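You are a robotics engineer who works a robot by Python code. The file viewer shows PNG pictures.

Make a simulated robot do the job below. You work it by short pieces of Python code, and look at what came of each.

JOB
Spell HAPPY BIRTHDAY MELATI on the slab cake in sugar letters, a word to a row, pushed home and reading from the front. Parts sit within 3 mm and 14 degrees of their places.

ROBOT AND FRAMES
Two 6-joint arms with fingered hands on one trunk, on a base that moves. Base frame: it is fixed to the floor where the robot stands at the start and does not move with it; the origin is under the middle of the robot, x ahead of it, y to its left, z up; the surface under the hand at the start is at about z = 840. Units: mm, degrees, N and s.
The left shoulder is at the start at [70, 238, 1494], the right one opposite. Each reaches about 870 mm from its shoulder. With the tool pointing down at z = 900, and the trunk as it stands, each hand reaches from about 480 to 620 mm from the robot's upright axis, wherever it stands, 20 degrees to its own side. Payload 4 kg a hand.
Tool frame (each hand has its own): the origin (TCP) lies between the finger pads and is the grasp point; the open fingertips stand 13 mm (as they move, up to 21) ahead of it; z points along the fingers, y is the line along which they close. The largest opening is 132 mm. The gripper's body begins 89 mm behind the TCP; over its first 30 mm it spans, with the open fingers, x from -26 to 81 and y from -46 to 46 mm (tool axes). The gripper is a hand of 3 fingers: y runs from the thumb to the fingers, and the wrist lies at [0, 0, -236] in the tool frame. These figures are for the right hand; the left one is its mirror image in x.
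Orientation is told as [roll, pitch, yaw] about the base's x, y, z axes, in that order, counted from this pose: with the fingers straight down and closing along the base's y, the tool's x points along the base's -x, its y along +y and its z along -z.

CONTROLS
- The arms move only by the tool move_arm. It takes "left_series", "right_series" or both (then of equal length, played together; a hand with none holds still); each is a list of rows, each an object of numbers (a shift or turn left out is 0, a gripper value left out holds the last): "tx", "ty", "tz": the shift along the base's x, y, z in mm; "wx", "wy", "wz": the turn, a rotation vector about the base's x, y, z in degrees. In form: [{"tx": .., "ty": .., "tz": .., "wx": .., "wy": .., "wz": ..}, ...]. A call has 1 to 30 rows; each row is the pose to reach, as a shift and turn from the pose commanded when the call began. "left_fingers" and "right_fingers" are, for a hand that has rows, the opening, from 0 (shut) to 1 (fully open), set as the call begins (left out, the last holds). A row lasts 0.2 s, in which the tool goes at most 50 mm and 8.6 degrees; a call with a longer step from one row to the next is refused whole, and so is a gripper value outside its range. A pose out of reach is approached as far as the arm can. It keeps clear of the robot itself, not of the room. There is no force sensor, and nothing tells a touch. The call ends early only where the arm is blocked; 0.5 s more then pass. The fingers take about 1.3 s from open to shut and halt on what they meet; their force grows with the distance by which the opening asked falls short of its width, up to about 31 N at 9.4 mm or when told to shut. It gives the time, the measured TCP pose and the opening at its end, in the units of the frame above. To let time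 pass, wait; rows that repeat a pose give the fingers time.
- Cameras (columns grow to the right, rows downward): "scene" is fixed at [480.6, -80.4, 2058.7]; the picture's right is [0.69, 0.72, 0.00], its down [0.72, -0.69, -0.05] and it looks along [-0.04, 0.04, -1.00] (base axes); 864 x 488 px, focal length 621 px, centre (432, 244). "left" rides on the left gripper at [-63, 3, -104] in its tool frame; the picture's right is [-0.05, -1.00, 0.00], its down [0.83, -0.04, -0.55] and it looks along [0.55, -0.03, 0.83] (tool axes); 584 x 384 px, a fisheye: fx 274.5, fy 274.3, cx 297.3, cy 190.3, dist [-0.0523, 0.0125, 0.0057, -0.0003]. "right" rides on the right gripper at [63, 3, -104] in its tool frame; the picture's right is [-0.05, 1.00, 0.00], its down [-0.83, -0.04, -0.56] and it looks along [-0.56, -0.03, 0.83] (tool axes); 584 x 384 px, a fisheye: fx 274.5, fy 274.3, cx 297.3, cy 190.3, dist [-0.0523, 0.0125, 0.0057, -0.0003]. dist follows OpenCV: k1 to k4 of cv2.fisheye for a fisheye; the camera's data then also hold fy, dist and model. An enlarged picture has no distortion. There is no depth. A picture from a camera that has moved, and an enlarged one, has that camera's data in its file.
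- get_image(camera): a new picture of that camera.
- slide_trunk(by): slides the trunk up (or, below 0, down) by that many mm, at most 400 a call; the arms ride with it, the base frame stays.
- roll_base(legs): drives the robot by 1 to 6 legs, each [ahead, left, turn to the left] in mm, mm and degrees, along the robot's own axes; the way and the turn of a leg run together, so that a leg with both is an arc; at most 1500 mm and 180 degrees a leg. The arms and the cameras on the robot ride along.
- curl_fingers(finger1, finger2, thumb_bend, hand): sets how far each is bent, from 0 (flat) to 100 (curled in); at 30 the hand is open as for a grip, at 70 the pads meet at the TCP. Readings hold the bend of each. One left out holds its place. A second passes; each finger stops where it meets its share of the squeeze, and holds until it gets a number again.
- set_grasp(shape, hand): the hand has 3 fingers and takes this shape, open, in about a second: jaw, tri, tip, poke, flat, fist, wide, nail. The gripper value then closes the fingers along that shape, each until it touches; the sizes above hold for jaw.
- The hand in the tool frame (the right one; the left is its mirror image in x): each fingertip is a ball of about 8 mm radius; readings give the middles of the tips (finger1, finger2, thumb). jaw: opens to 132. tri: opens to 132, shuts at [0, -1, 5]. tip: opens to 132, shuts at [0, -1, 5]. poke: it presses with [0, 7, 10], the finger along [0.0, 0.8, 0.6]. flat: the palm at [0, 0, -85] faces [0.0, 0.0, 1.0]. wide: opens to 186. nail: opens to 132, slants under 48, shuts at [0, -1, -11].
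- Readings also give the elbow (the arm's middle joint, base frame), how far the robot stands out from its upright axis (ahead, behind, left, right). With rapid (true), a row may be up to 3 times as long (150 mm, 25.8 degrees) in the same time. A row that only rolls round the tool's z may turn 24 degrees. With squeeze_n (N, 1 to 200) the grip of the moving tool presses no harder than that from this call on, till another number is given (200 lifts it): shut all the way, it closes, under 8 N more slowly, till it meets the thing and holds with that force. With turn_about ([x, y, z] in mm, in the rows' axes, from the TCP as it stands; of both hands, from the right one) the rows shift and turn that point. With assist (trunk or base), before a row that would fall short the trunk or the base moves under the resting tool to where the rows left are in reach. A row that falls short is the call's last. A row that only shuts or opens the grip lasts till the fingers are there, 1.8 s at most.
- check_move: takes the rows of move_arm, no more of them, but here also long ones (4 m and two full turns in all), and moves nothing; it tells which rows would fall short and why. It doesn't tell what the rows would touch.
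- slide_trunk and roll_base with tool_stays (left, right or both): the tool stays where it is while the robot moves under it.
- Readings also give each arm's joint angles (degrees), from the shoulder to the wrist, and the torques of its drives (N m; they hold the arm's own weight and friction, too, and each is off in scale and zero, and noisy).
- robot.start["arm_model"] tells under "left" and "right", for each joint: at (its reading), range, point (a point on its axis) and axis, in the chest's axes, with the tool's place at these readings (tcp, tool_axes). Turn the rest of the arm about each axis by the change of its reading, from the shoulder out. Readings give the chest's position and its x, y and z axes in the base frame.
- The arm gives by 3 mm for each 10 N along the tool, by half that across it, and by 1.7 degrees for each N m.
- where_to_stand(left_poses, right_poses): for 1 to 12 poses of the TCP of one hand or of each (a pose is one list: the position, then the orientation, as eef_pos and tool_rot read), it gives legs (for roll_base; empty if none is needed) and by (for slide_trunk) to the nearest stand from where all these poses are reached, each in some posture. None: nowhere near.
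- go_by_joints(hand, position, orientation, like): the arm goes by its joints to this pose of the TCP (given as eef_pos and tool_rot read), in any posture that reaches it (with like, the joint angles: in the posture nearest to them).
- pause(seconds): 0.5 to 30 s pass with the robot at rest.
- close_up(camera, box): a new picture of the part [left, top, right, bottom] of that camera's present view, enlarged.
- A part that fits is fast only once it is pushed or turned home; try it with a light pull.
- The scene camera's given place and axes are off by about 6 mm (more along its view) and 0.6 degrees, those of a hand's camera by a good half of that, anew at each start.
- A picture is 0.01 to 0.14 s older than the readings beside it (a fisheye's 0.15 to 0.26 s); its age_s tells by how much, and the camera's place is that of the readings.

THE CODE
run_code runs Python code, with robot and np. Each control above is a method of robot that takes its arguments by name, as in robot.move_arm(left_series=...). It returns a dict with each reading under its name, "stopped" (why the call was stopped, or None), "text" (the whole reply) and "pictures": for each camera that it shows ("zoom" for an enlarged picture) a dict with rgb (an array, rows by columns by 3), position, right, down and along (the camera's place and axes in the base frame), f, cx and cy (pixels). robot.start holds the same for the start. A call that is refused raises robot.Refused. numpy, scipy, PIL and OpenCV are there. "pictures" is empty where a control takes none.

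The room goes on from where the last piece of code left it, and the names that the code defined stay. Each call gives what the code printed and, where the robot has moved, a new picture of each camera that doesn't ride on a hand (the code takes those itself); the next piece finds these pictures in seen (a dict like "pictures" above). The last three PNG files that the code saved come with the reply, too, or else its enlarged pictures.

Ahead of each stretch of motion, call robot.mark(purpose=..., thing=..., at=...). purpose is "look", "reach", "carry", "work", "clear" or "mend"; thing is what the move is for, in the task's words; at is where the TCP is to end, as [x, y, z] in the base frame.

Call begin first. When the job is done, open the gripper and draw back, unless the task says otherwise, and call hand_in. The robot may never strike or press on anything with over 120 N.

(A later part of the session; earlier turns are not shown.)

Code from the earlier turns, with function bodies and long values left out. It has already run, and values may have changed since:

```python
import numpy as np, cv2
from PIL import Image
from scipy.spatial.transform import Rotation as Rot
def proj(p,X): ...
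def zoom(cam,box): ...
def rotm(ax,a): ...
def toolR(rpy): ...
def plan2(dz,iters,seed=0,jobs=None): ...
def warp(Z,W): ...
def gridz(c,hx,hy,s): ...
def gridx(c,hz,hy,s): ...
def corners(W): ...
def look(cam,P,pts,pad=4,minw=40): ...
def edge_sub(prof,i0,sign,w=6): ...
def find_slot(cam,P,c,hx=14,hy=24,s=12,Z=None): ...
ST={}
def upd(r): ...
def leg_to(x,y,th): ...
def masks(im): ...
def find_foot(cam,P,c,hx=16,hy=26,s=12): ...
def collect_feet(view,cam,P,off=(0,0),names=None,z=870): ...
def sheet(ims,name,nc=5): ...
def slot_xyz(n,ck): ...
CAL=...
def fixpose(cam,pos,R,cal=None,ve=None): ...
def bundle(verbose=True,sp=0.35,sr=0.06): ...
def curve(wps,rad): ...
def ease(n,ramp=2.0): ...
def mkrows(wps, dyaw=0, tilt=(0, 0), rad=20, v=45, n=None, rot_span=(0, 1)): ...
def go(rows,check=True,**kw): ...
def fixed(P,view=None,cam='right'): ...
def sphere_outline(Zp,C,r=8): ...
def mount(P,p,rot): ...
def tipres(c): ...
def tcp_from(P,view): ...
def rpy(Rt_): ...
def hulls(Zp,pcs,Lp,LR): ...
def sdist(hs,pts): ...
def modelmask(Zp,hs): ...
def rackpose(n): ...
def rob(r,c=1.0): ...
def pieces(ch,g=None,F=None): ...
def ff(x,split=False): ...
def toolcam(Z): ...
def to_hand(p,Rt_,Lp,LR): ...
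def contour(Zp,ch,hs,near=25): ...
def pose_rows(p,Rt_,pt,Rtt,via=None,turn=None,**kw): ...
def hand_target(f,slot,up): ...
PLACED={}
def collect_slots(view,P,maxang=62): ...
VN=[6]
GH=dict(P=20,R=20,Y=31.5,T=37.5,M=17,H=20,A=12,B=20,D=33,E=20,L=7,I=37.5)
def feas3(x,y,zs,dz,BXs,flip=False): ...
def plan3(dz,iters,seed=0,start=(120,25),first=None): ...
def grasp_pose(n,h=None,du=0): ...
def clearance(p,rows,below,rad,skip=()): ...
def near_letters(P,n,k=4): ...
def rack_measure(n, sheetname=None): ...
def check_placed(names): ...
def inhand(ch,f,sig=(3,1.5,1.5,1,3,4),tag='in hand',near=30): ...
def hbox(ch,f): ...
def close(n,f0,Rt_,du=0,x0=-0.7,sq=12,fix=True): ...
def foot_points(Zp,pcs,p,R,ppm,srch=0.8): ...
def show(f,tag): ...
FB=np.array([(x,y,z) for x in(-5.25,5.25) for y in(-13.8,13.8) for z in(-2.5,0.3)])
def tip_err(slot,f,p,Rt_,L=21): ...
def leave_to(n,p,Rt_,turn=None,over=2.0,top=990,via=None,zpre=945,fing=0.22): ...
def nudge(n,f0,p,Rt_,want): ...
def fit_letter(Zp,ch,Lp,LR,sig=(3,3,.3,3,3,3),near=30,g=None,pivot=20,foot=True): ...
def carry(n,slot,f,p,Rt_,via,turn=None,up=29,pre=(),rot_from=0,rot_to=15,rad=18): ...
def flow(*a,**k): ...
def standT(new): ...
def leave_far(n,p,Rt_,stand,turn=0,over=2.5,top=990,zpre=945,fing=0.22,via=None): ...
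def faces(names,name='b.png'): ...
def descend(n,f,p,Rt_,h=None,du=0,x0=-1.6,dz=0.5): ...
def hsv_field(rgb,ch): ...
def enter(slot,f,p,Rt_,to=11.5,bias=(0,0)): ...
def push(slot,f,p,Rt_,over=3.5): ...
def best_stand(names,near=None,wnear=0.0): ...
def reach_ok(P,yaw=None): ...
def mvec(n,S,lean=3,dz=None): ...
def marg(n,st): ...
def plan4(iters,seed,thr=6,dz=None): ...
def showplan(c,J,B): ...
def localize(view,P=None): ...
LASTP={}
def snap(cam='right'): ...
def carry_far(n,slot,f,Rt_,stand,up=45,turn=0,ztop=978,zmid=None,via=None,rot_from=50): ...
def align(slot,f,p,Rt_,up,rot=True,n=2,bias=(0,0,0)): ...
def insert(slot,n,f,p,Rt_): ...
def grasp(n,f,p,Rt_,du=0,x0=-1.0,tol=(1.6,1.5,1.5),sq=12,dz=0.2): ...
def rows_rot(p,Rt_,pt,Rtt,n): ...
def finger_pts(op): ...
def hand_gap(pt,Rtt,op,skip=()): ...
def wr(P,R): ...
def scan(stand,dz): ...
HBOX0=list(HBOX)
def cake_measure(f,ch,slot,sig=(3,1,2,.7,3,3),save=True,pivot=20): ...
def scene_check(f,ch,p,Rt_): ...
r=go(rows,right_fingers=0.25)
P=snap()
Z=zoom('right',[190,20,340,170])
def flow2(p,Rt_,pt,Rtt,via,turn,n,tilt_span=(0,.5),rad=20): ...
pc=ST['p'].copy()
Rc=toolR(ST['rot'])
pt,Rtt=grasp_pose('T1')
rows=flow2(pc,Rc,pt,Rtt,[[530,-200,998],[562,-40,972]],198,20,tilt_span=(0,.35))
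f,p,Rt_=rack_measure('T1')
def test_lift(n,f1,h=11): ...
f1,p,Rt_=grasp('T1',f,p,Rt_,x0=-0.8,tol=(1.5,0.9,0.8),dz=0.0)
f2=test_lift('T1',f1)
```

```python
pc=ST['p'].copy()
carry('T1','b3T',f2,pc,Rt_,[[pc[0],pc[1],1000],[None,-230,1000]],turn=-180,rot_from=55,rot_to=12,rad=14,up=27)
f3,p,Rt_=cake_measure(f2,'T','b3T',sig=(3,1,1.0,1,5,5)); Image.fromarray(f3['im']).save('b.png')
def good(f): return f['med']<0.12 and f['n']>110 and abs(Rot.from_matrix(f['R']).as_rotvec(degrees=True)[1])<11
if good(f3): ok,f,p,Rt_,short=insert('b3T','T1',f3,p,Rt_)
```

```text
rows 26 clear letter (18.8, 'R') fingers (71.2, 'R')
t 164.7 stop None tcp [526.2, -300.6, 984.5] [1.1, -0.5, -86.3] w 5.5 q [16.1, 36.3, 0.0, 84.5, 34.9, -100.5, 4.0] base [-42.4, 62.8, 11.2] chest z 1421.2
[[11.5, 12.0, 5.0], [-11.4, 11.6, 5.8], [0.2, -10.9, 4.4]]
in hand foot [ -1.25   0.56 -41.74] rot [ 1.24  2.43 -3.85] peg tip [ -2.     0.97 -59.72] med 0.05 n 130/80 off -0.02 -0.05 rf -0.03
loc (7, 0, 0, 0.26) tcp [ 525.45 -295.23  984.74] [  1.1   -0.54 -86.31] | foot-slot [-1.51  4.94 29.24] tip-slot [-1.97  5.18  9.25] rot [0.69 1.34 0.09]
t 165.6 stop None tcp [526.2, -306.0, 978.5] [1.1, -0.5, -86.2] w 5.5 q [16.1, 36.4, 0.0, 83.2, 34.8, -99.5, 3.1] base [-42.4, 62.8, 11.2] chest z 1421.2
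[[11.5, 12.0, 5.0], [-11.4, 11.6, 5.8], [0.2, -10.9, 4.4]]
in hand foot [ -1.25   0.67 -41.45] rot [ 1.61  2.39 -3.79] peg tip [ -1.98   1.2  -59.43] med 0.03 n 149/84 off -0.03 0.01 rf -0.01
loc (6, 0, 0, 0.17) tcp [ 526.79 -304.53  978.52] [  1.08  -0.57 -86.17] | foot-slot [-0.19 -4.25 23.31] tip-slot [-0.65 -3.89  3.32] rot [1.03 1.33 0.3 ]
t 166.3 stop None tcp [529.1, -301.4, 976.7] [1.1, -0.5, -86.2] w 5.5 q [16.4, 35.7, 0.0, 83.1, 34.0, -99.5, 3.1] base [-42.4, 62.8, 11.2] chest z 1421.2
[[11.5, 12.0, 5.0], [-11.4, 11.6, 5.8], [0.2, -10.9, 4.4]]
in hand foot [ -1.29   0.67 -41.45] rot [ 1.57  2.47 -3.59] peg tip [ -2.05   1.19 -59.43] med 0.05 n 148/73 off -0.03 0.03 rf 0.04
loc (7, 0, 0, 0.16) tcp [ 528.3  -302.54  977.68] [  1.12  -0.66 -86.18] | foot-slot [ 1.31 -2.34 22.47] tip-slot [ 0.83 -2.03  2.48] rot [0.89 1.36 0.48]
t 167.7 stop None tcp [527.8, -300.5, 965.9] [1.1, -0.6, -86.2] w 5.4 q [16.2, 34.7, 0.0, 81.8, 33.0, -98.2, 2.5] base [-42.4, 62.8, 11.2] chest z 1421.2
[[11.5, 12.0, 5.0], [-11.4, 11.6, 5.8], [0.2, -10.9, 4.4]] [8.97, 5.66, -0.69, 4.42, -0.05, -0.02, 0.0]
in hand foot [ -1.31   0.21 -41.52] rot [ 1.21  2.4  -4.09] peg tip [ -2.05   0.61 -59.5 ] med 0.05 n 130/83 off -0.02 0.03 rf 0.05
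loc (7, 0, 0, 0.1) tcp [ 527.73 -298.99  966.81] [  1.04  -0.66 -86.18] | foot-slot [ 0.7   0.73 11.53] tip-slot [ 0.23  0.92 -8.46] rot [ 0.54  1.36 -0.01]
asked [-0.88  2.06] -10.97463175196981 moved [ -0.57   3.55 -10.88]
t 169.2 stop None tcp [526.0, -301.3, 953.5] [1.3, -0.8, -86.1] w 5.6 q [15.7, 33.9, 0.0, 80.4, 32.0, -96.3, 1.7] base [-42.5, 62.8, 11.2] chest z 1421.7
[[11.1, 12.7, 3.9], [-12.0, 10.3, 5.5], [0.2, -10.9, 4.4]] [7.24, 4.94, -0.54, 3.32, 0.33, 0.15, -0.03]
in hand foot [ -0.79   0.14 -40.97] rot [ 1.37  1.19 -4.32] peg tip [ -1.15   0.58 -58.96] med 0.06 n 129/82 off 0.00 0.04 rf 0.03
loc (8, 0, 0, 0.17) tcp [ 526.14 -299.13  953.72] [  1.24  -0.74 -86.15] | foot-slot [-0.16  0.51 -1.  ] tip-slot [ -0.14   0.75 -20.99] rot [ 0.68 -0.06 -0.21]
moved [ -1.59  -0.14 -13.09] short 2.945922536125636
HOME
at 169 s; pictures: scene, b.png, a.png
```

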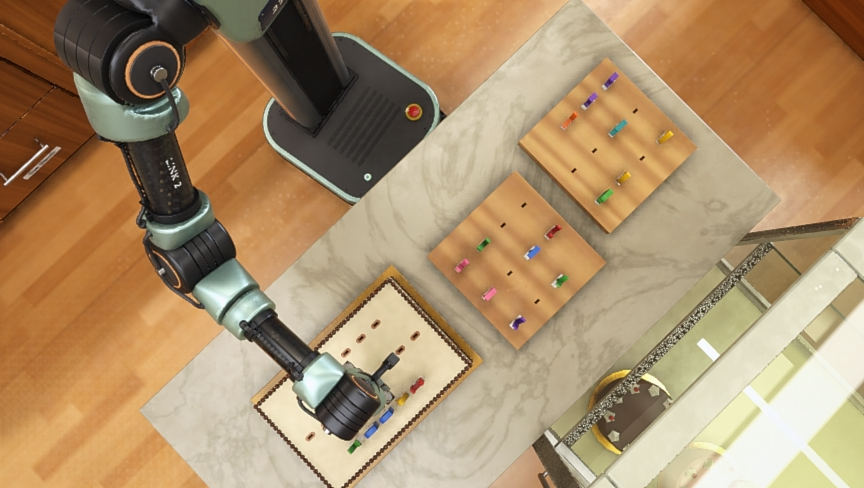

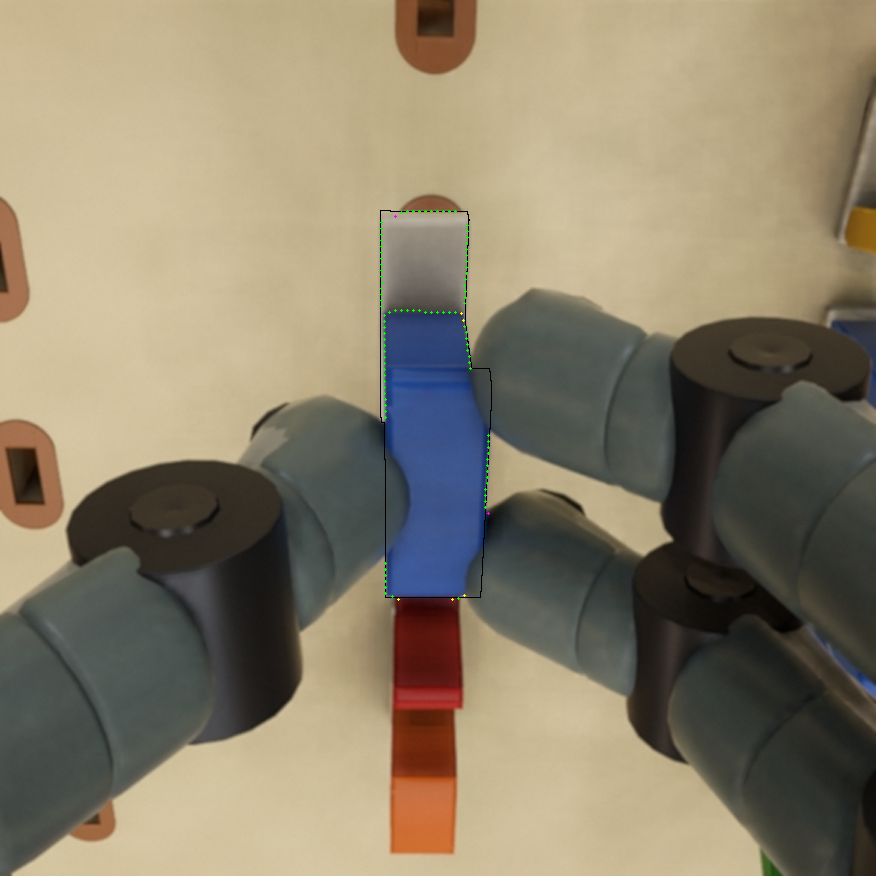

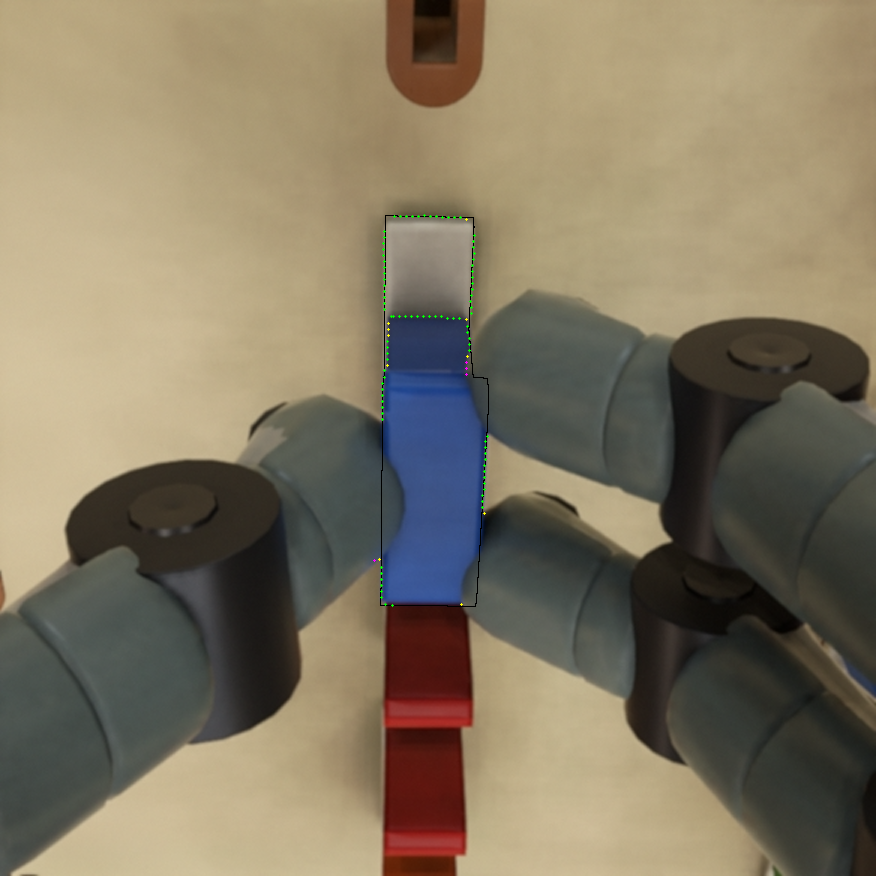

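```python
def go(rows,check=True,settle=True,**kw):
    rows=list(rows)
    if settle:
        a=rows[-1]; b=rows[-2] if len(rows)>1 else {}; st_=np.linalg.norm([a.get(k,0)-b.get(k,0) for k in ('tx','ty','tz')])
        rows+=[a]*(0 if st_<0.3 else 1 if st_<4 else 2); rows=rows[:30] if len(rows)>30 and rows[29] is a else rows
    if check:
        tx=robot.check_move(right_series=rows)['text']
        if not tx.startswith('every row is in reach'): print('CHECK:',tx); raise RuntimeError('not in reach')
    return upd(robot.move_arm(right_series=rows,**kw))
GH['R']=21.2
leave_to('R',p,Rt_,turn=180,over=short,top=994)
check_placed(['b3T','b4H','b5D'])
f,p,Rt_=rack_measure('R'); Image.fromarray(f['im']).save('c.png')
if f['med']<0.1: f1,p,Rt_=grasp('R',f,p,Rt_,du=-1.8,x0=-1.3,tol=(1.6,1.2,1.1),dz=0.0)
```

```text
rows 26 (14.4, 'b3T')
t 175.0 stop None tcp [568.4, -33.7, 942.5] [0.2, 0.1, 89.8] w 29.8 q [32.2, -3.0, 0.0, 66.1, -2.5, -98.4, -167.4] base [-42.4, 62.8, 11.2] chest z 1420.8
b3T [ 0.49  0.44  0.01 -0.3  -0.05  0.03  0.05  0.02] 94 0.08
b4H [ 0.18 -0.91 -0.   -3.24 -0.02 -0.2  -0.14  0.04] 104 0.12
b5D [-0.04  0.03 -0.    0.27 -0.71 -0.33 -0.06 -0.  ] 91 0.08
rack foot [  1.07   1.02 -71.5 ] rot [-0.19  0.22  0.19] peg tip [  1.     0.96 -89.5 ] med 0.03 n 401/40 off 0.02 0.00 rf -0.00
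loc (0, 8, 0, 0.36) [ 0.27  0.27 -0.37  0.04 -0.04  0.02] tcp [570.13 -32.56 944.32] [ 0.23  0.06 89.9 ] fit shift [-0.11 -0.1  -0.06 -0.13 -0.01  0.09]
t 176.4 stop None tcp [568.0, -36.6, 897.0] [0.2, 0.1, 89.7] w 29.8 q [31.6, -2.4, 0.0, 58.8, -2.0, -90.6, -167.3] base [-42.4, 62.8, 11.2] chest z 1420.8
rack foot [ -2.13  -2.67 -25.93] rot [-0.09  0.29  0.26] peg tip [ -2.22  -2.7  -43.93] med 0.03 n 455/48 off 0.03 0.02 rf 0.04
loc (0, 9, 0, 0.36) [-0.85  2.27 -1.13  0.04 -0.01  0.02] tcp [566.74 -36.1  898.98] [ 0.33  0.13 89.7 ] fit shift [-0.08 -0.3   0.15  0.04 -0.05 -0.04]
t 177.9 stop None tcp [568.1, -36.8, 897.1] [0.2, 0.1, 89.7] w 6.1 q [31.6, -2.4, 0.0, 58.9, -2.0, -90.6, -167.3] base [-42.4, 62.8, 11.2] chest z 1420.8
[[12.2, 11.9, 4.8], [-12.1, 10.7, 5.1], [0.0, -10.5, 4.8]]
shut foot [ -1.68  -2.83 -25.84] rot [-0.09  1.54 -2.95] peg tip [ -2.17  -2.84 -43.84] med 0.05 n 362/38 off 0.06 0.02 rf 0.00
at 178 s; pictures: scene, b.png, c.png, a.png
```

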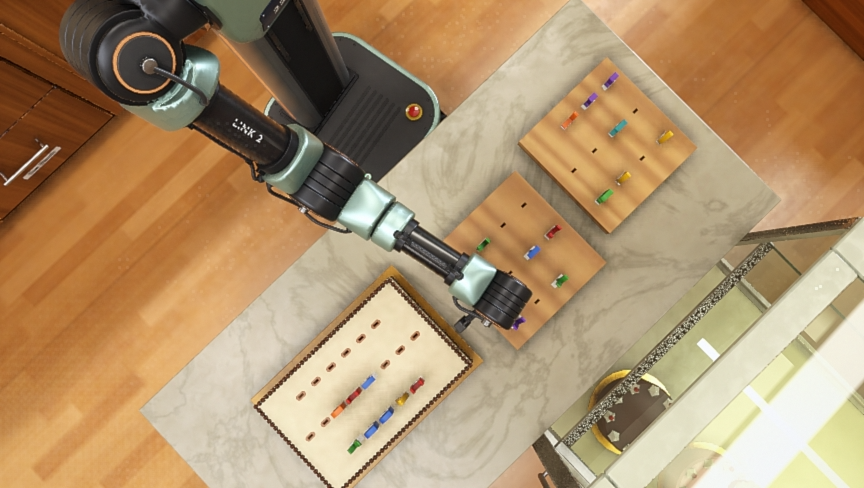

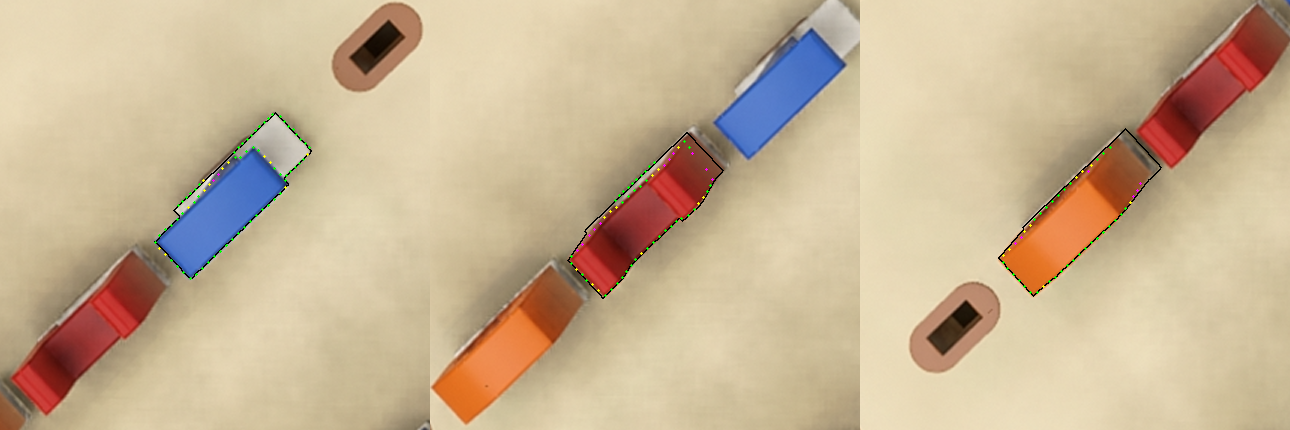

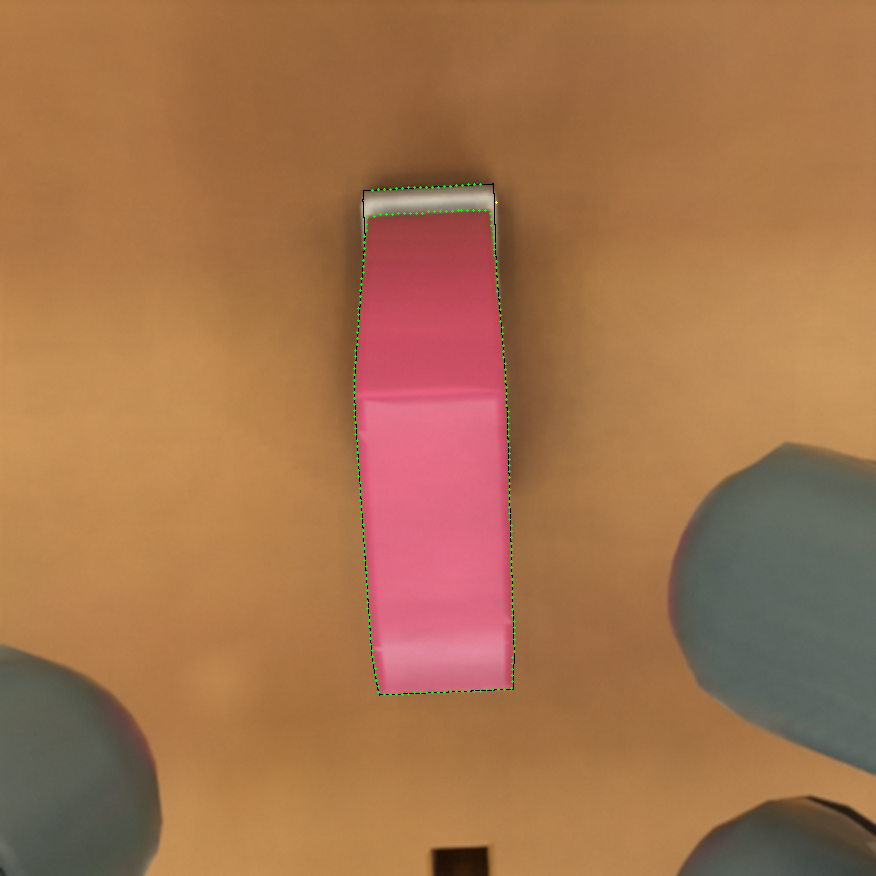

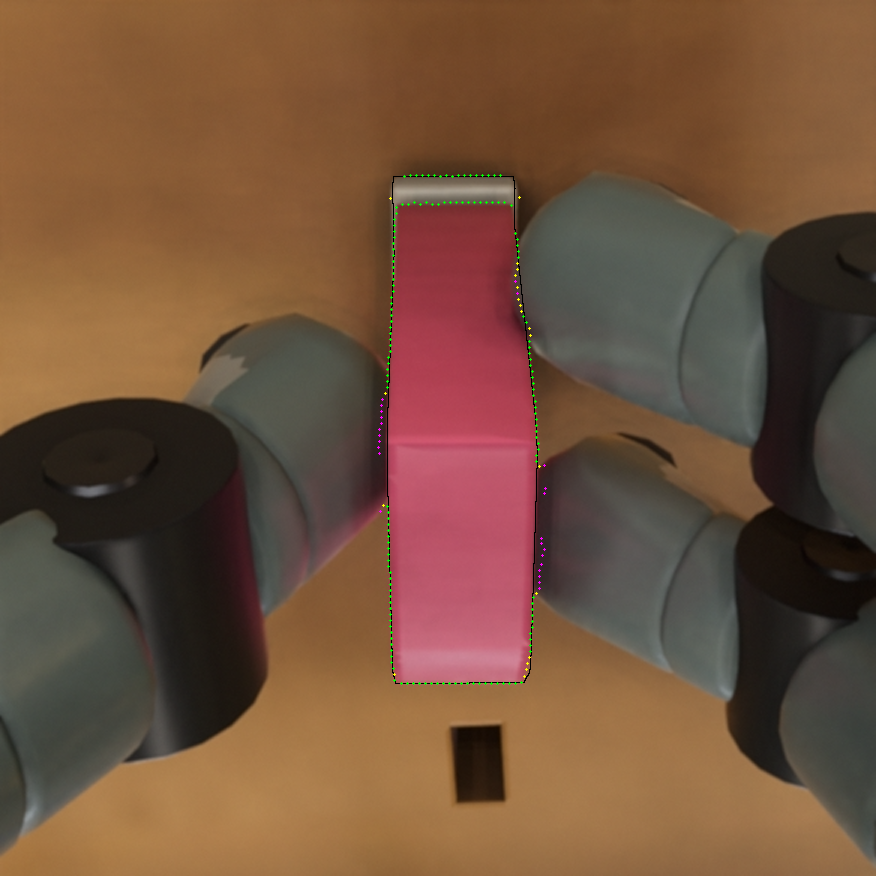

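```python
pc=ST['p'].copy()
carry('R','b2R',f1,pc,Rt_,[[pc[0],pc[1],980],[None,-205,988]],turn=-180,rot_from=50,rot_to=12,rad=14,up=26)
f3,p,Rt_=cake_measure(f1,'R','b2R',sig=(3,1,0.8,1,5,5)); Image.fromarray(f3['im']).save('b.png')
if good(f3): ok,f,p,Rt_,short=insert('b2R','R',f3,p,Rt_)
```

```text
rows 26 clear letter (999, None) fingers (999, None)
t 183.9 stop None tcp [526.2, -258.5, 967.2] [1.0, -0.1, -87.0] w 4.3 q [16.5, 29.9, 0.0, 85.2, 29.1, -101.0, 5.6] base [-42.4, 62.8, 11.2] chest z 1420.1
[[12.4, 11.3, 3.8], [-12.1, 8.6, 4.8], [-0.4, -10.2, 3.6]]
in hand foot [  1.31  -2.87 -26.05] rot [ -0.21  -7.32 -10.55] peg tip [  3.59  -3.15 -43.9 ] med 0.07 n 147/19 off -0.01 -0.02 rf -0.12
loc (8, 0, 0, 0.12) tcp [ 525.94 -259.25  967.21] [  1.08  -0.01 -87.01] | foot-slot [ 1.74  0.23 27.49] tip-slot [4.66 0.08 7.7 ] rot [ 0.11 -8.39 -7.33]
t 185.0 stop None tcp [528.3, -260.8, 963.6] [-7.0, 0.9, -79.9] w 4.8 q [24.1, 26.4, 0.0, 74.5, 24.5, -107.0, -5.9] base [-42.4, 62.8, 11.2] chest z 1420.1
[[12.4, 11.3, 3.8], [-11.6, 8.3, 4.8], [0.2, -8.7, 3.2]]
in hand foot [  1.29  -2.72 -25.95] rot [ -0.12  -7.69 -11.88] peg tip [  3.68  -3.   -43.79] med 0.08 n 154/20 off -0.01 -0.01 rf -0.04
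loc (6, 0, 0, 0.3) tcp [ 529.32 -259.75  964.64] [ -6.94   0.83 -79.96] | foot-slot [ 1.36 -0.09 24.95] tip-slot [ 1.6  -0.07  4.96] rot [ 0.05 -0.69 -1.56]
t 186.6 stop None tcp [526.0, -259.0, 951.0] [-7.0, 0.7, -80.0] w 5.3 q [23.5, 25.9, 0.0, 73.1, 23.9, -105.0, -6.3] base [-42.4, 62.8, 11.2] chest z 1420.1
[[12.4, 11.3, 3.8], [-11.6, 8.3, 4.8], [0.2, -8.7, 3.2]] [9.45, 4.55, -0.55, 5.37, 0.02, -0.22, 0.01]
in hand foot [  1.15  -2.61 -25.7 ] rot [  0.09  -7.52 -12.24] peg tip [  3.49  -2.84 -43.54] med 0.10 n 137/28 off 0.00 -0.02 rf -0.05
loc (6, 0, 0, 0.41) tcp [ 527.25 -259.28  951.32] [ -6.94   0.74 -80.04] | foot-slot [-0.85  0.43 11.91] tip-slot [-0.67  0.47 -8.09] rot [ 0.13 -0.51 -2.02]
asked [-1.57  0.07] -13.454018456764175 moved [ -2.06   0.47 -13.32]
t 188.0 stop None tcp [528.8, -260.4, 939.3] [-6.9, 0.6, -80.0] w 6.0 q [23.8, 25.2, 0.0, 70.4, 22.9, -102.8, -7.2] base [-42.5, 62.8, 11.2] chest z 1420.1
[[12.4, 11.3, 3.8], [-11.6, 8.3, 4.8], [-0.5, -7.7, 3.6]] [7.51, 3.18, -0.6, 2.66, -0.31, 0.24, 0.01]
in hand foot [  1.49  -2.93 -25.06] rot [ -0.06  -7.49 -11.28] peg tip [  3.82  -3.18 -42.91] med 0.05 n 172/29 off 0.04 -0.03 rf -0.04
loc (5, 0, 0, 0.28) tcp [ 527.9  -259.37  939.04] [ -6.91   0.66 -80.03] | foot-slot [0.29 0.05 0.21] tip-slot [  0.48   0.03 -19.79] rot [-0.04 -0.55 -1.04]
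moved [  0.64  -0.09 -12.28] short 4.124304981161572
HOME
at 188 s; pictures: scene, b.png, a.png
```

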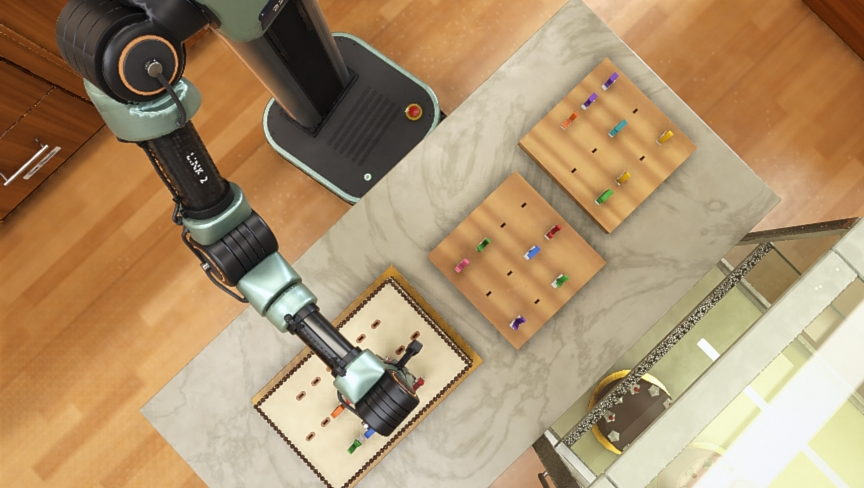

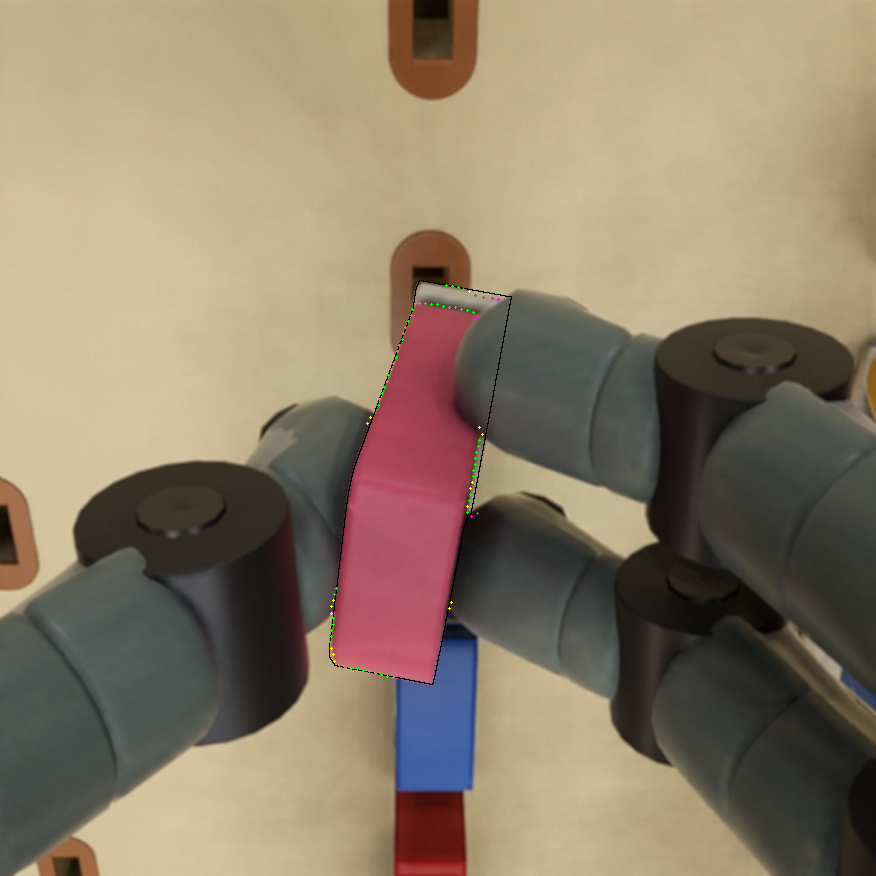

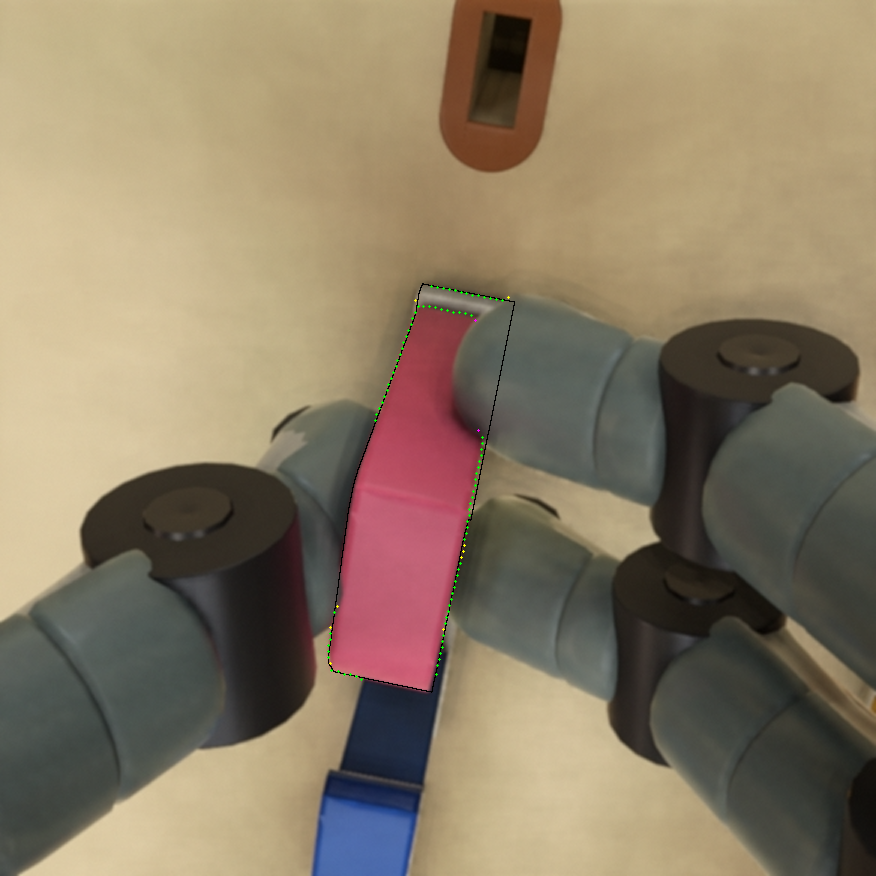

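```python
print(hand_gap(p,Rt_,9,skip=('b2R',)),hand_gap(p,Rt_,22.5,skip=('b2R',)))
for sg in ((3,.7,.1,.7,3,3),(3,3,3,3,3,3)):
    g=inhand('R',f,sig=sg); print(tip_err('b2R',g,p,Rt_,3))
Z=zoom('right',[280,115,330,165]); Image.fromarray(Z['rgb']).save('a.png')
P=snap(); Image.fromarray(P['rgb']).resize((1168,768),Image.LANCZOS).save('b.png')
```

```text
{'cake': 14.7, 'h1A': 13.2, 'h0H': 14.3, 'b3T': 10.4} {'cake': 13.0, 'h1A': 6.4, 'h0H': 7.3, 'b3T': 19.9}
in hand foot [  1.44  -2.97 -25.07] rot [ -0.17  -7.39 -11.38] peg tip [  3.73  -3.25 -42.92] med 0.05 n 220/36 off 0.04 -0.03 rf -0.05
[ 0.23 -0.    0.21]
in hand foot [  1.22  -2.8  -24.72] rot [ -0.49  -7.01 -11.84] peg tip [  3.39  -3.18 -42.58] med 0.05 n 222/36 off 0.01 -0.02 rf -0.05
[0.02 0.11 0.59]
at 188 s; pictures: a.png, b.png
```

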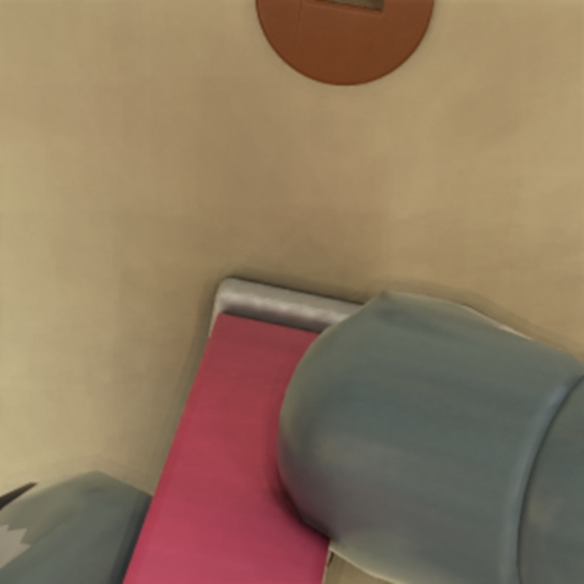

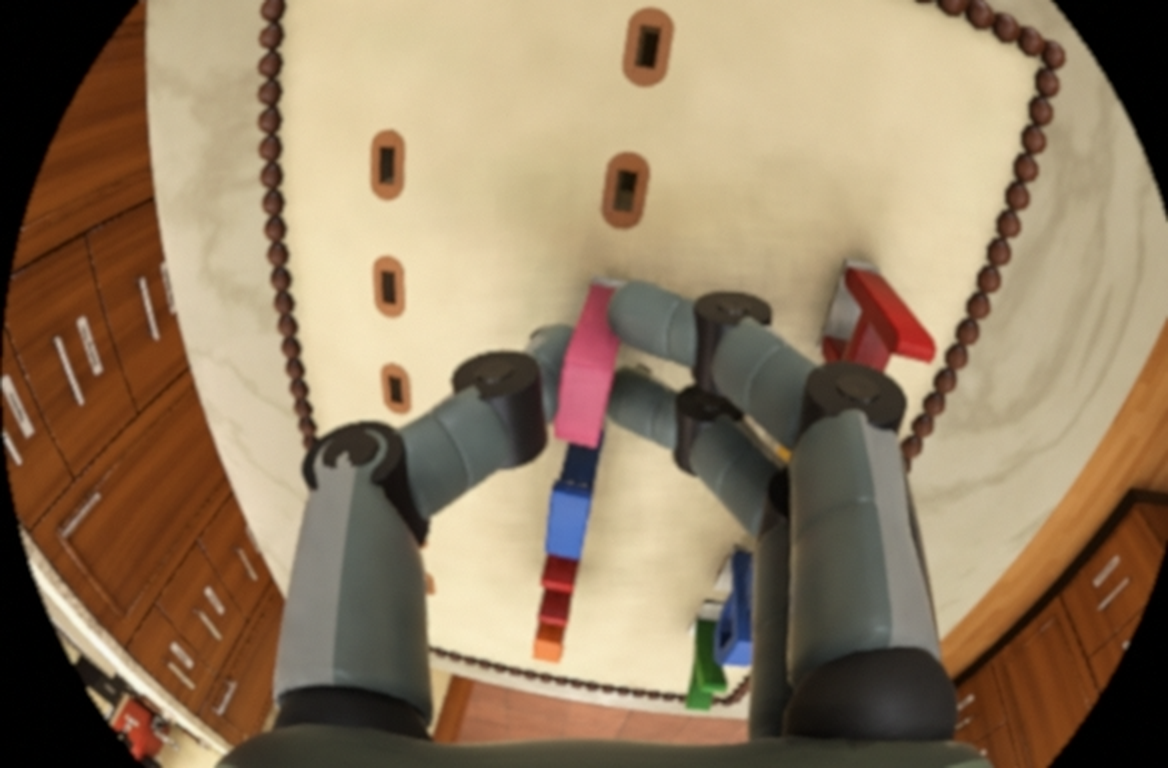

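```python
leave_to('M',p,Rt_,turn=180,over=short-0.5,top=990,fing=0.21,via=[[p[0],p[1],990],[500,-110,975]])
check_placed(['b2R'])
f,p,Rt_=rack_measure('M'); Image.fromarray(f['im']).save('c.png')
if f['med']<0.1: f1,p,Rt_=grasp('M',f,p,Rt_,du=0,x0=-1.0,tol=(1.6,1.5,1.8),dz=0.0)
```

```text
rows 26 (7.8, 'b2R')
t 193.9 stop None tcp [495.3, -33.9, 944.7] [-0.2, 0.4, 90.1] w 28.4 q [17.9, -6.2, 0.0, 87.3, -6.3, -105.3, -168.8] base [-42.4, 62.8, 11.2] chest z 1420.6
b2R [-0.07 -0.58  0.    0.57  0.32 -0.77  0.03  0.01] 108 0.07
rack foot [  1.27   0.43 -71.27] rot [-0.19  0.04 -0.07] peg tip [  1.25   0.38 -89.27] med 0.03 n 413/38 off 0.05 0.02 rf 0.01
loc (0, 6, 0, 0.24) [-0.34 -0.2   0.    0.    0.02 -0.02] tcp [495.38 -32.99 944.32] [ 0.07  0.32 90.2 ] fit shift [ 0.19 -0.05  0.16  0.14 -0.03  0.12]
t 195.3 stop None tcp [492.9, -35.8, 894.6] [-0.2, 0.4, 90.1] w 28.4 q [16.6, -5.5, 0.0, 80.4, -5.6, -96.9, -168.0] base [-42.4, 62.8, 11.2] chest z 1420.6
rack foot [ -1.03  -0.81 -22.5 ] rot [-0.34  0.04 -0.04] peg tip [ -1.05  -0.92 -40.5 ] med 0.04 n 440/41 off 0.05 0.02 rf 0.02
loc (0, 6, 0, 0.38) [ 0.24  1.31 -0.3   0.   -0.02  0.03] tcp [493.28 -34.17 895.37] [ 0.05  0.36 90.03] fit shift [-0.07 -0.34 -0.01  0.02 -0.   -0.  ]
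t 197.1 stop None tcp [492.8, -35.8, 894.7] [-0.2, 0.4, 90.1] w 7.7 q [16.5, -5.5, 0.0, 80.4, -5.6, -97.0, -168.1] base [-42.4, 62.8, 11.2] chest z 1420.6
[[11.5, 12.1, 4.4], [-11.2, 12.5, 4.3], [0.2, -10.7, 3.7]]
shut foot [ -0.31  -1.18 -22.22] rot [0.48 3.02 3.31] peg tip [ -1.27  -1.06 -40.2 ] med 0.08 n 383/37 off 0.15 0.05 rf 0.09
at 197 s; pictures: scene, b.png, c.png, a.png
```

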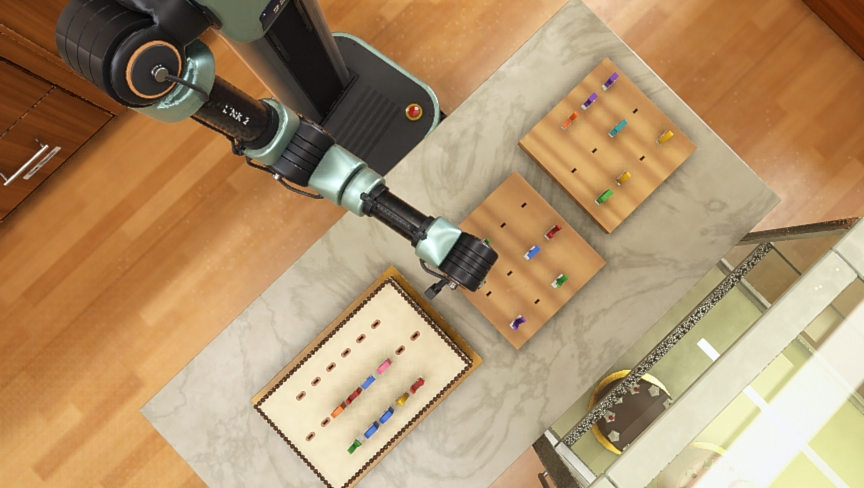

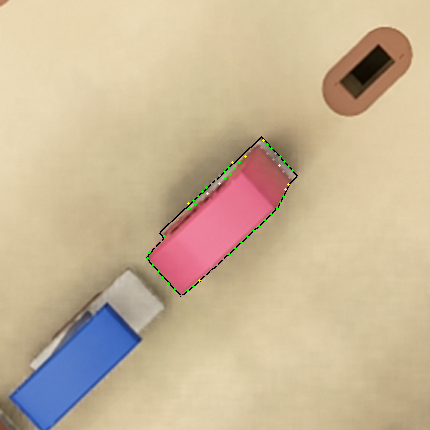

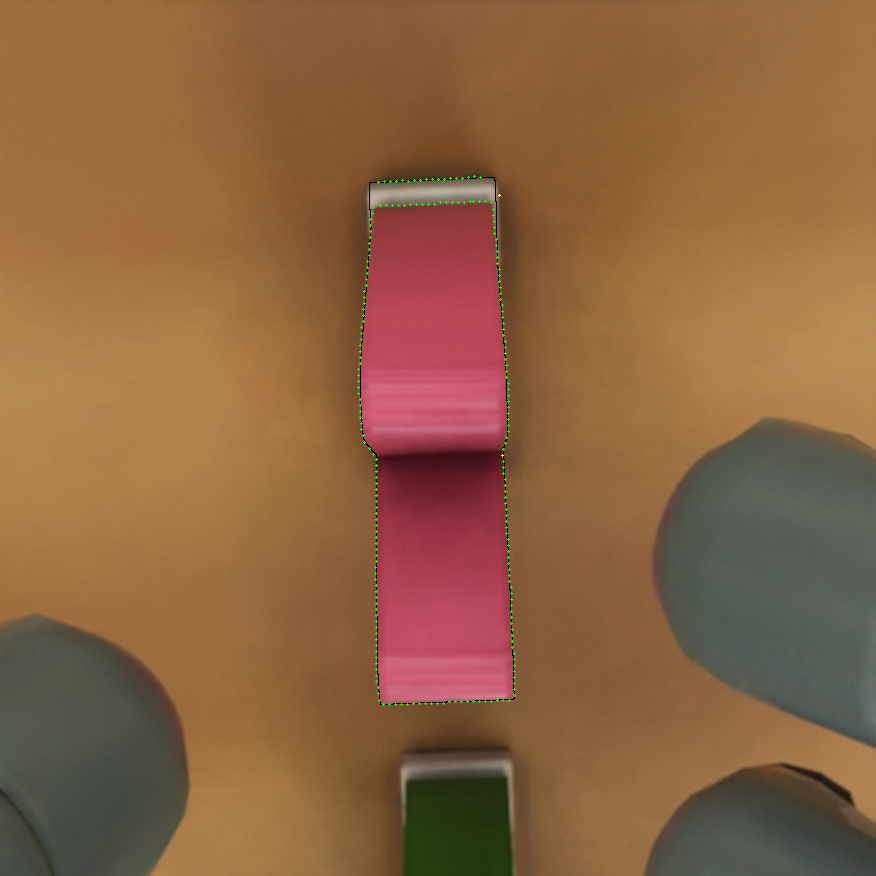

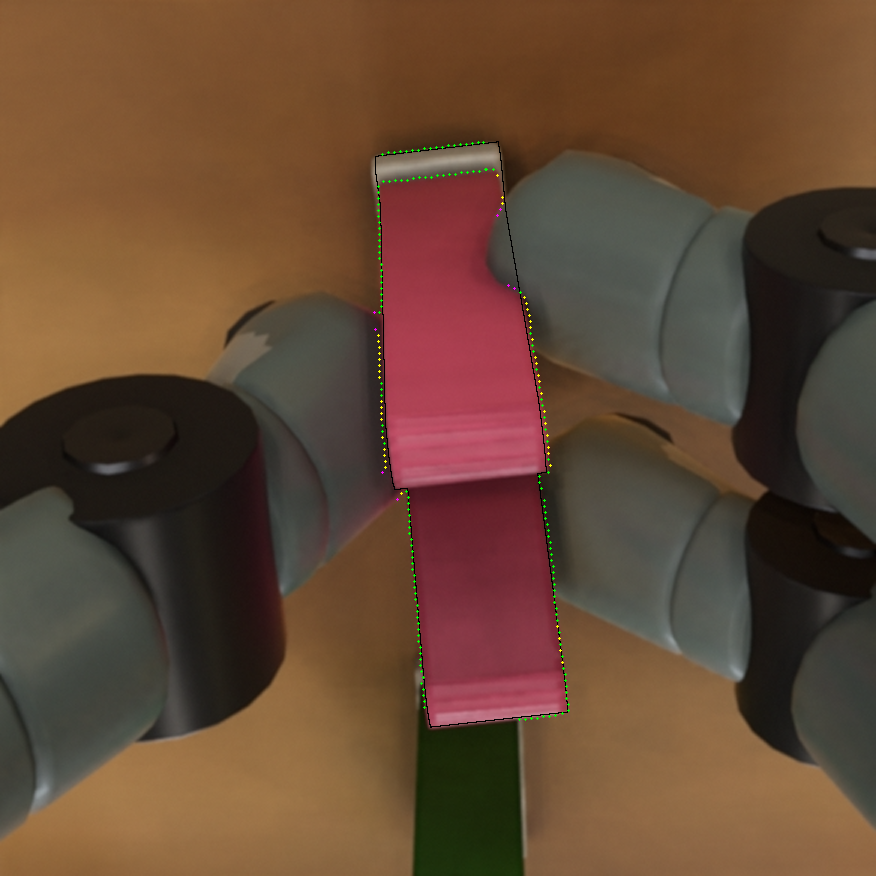

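```python
def side_check(names,name='c.png'):
    view=f'R{VN[0]:03d}'; Pf=fixed(LASTP['P'],view); ims=[]
    for n in names:
        Lp=slot_xyz(n,CAL['ck'])+[0,0,2.0]; LR=rotm([0,0,1],CAL['ck'][3]); uv=proj(Pf,Lp)
        if not(20<uv[0]<564 and 10<uv[1]<374): continue
        Z=fixed(look('right',Pf,np.vstack(pieces(n[-1])+[FB])+Lp,pad=8),view)
        try: g=fit_letter(Z,n[-1],Lp,LR,sig=(.4,.4,3,1,.9,2),near=25); print(n,'offset',g['x'][:6],g['n'],g['nf'],round(g['med'],2)); ims.append(cv2.resize(g['im'],(584,584)))
        except Exception as e: print(n,e)
    if ims: sheet(ims,name,min(3,len(ims)))
pc=ST['p'].copy()
carry('M','m0M',f1,pc,Rt_,[[pc[0],pc[1],974],[None,-190,976]],turn=-180,rot_from=50,rot_to=8,rad=14,up=26)
f3,p,Rt_=cake_measure(f1,'M','m0M',sig=(3,1,0.8,1,5,5)); Image.fromarray(f3['im']).save('b.png')
side_check(['b2R','h0H'])
if good(f3): ok,f,p,Rt_,short=insert('m0M','M',f3,p,Rt_)
```

```text
rows 27 clear letter (999, None) fingers (999, None)
t 203.0 stop None tcp [461.1, -223.5, 962.8] [2.9, -0.5, -93.3] w 7.1 q [3.2, 29.1, 0.0, 103.3, 28.6, -102.1, 20.7] base [-42.4, 62.8, 11.2] chest z 1420.5
[[11.5, 12.1, 4.4], [-11.2, 12.5, 4.3], [0.2, -10.7, 3.7]]
in hand foot [ -0.79  -1.1  -22.4 ] rot [0.42 3.74 1.7 ] peg tip [ -1.96  -0.99 -40.36] med 0.06 n 257/19 off 0.02 -0.03 rf -0.06
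loc (5, 0, 0, 0.21) tcp [ 461.42 -222.6   962.25] [  2.96  -0.51 -93.38] | foot-slot [ 0.42  0.37 26.11] tip-slot [0.14 0.34 6.11] rot [-0.11  0.8  -1.43]
b2R offset [-0.21 -0.19  0.37 -0.48  0.04 -0.03] 84 44 0.03
h0H offset [ 0.16  0.09 -0.01  0.06  0.21  0.42] 663 120 0.07
t 204.3 stop None tcp [460.8, -224.3, 945.9] [2.9, -0.5, -93.2] w 7.1 q [2.8, 27.9, 0.0, 101.4, 27.1, -100.1, 19.5] base [-42.4, 62.8, 11.2] chest z 1420.5
[[11.5, 12.1, 4.4], [-11.2, 12.5, 4.3], [0.2, -10.7, 3.7]] [6.89, 4.15, -0.69, 4.73, -0.09, 0.06, -0.01]
in hand foot [ -0.81  -1.21 -22.56] rot [0.25 3.77 1.64] peg tip [ -2.    -1.15 -40.52] med 0.06 n 259/30 off 0.03 -0.02 rf -0.02
loc (6, 0, 0, 0.26) tcp [ 461.22 -222.14  949.26] [  2.9   -0.51 -93.26] | foot-slot [ 0.17  0.72 12.96] tip-slot [-0.14  0.62 -7.03] rot [-0.28  0.89 -1.37]
asked [-0.17 -0.34] -14.611651182891478 moved [ -0.2    0.46 -12.99]
t 205.6 stop None tcp [460.6, -223.4, 933.9] [3.1, -0.5, -93.3] w 7.2 q [2.3, 27.0, 0.0, 99.5, 26.0, -97.9, 18.5] base [-42.4, 62.8, 11.2] chest z 1421.4
[[11.5, 12.1, 4.4], [-11.2, 12.5, 4.3], [0.2, -10.7, 3.7]] [4.75, 2.95, -0.51, 2.73, 0.08, 0.1, -0.04]
in hand foot [ -0.47  -0.85 -21.62] rot [0.68 3.01 1.89] peg tip [ -1.42  -0.66 -39.59] med 0.08 n 311/29 off 0.07 -0.01 rf -0.06
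loc (5, 0, 0, 0.18) tcp [ 460.32 -223.17  934.25] [  3.08  -0.52 -93.25] | foot-slot [-0.3   0.04 -1.1 ] tip-slot [ -0.28   0.08 -21.1 ] rot [ 0.1  -0.06 -1.1 ]
moved [ -0.9   -1.03 -15.02] short 2.448784851617347
HOME
at 206 s; pictures: scene, b.png, c.png, a.png
```

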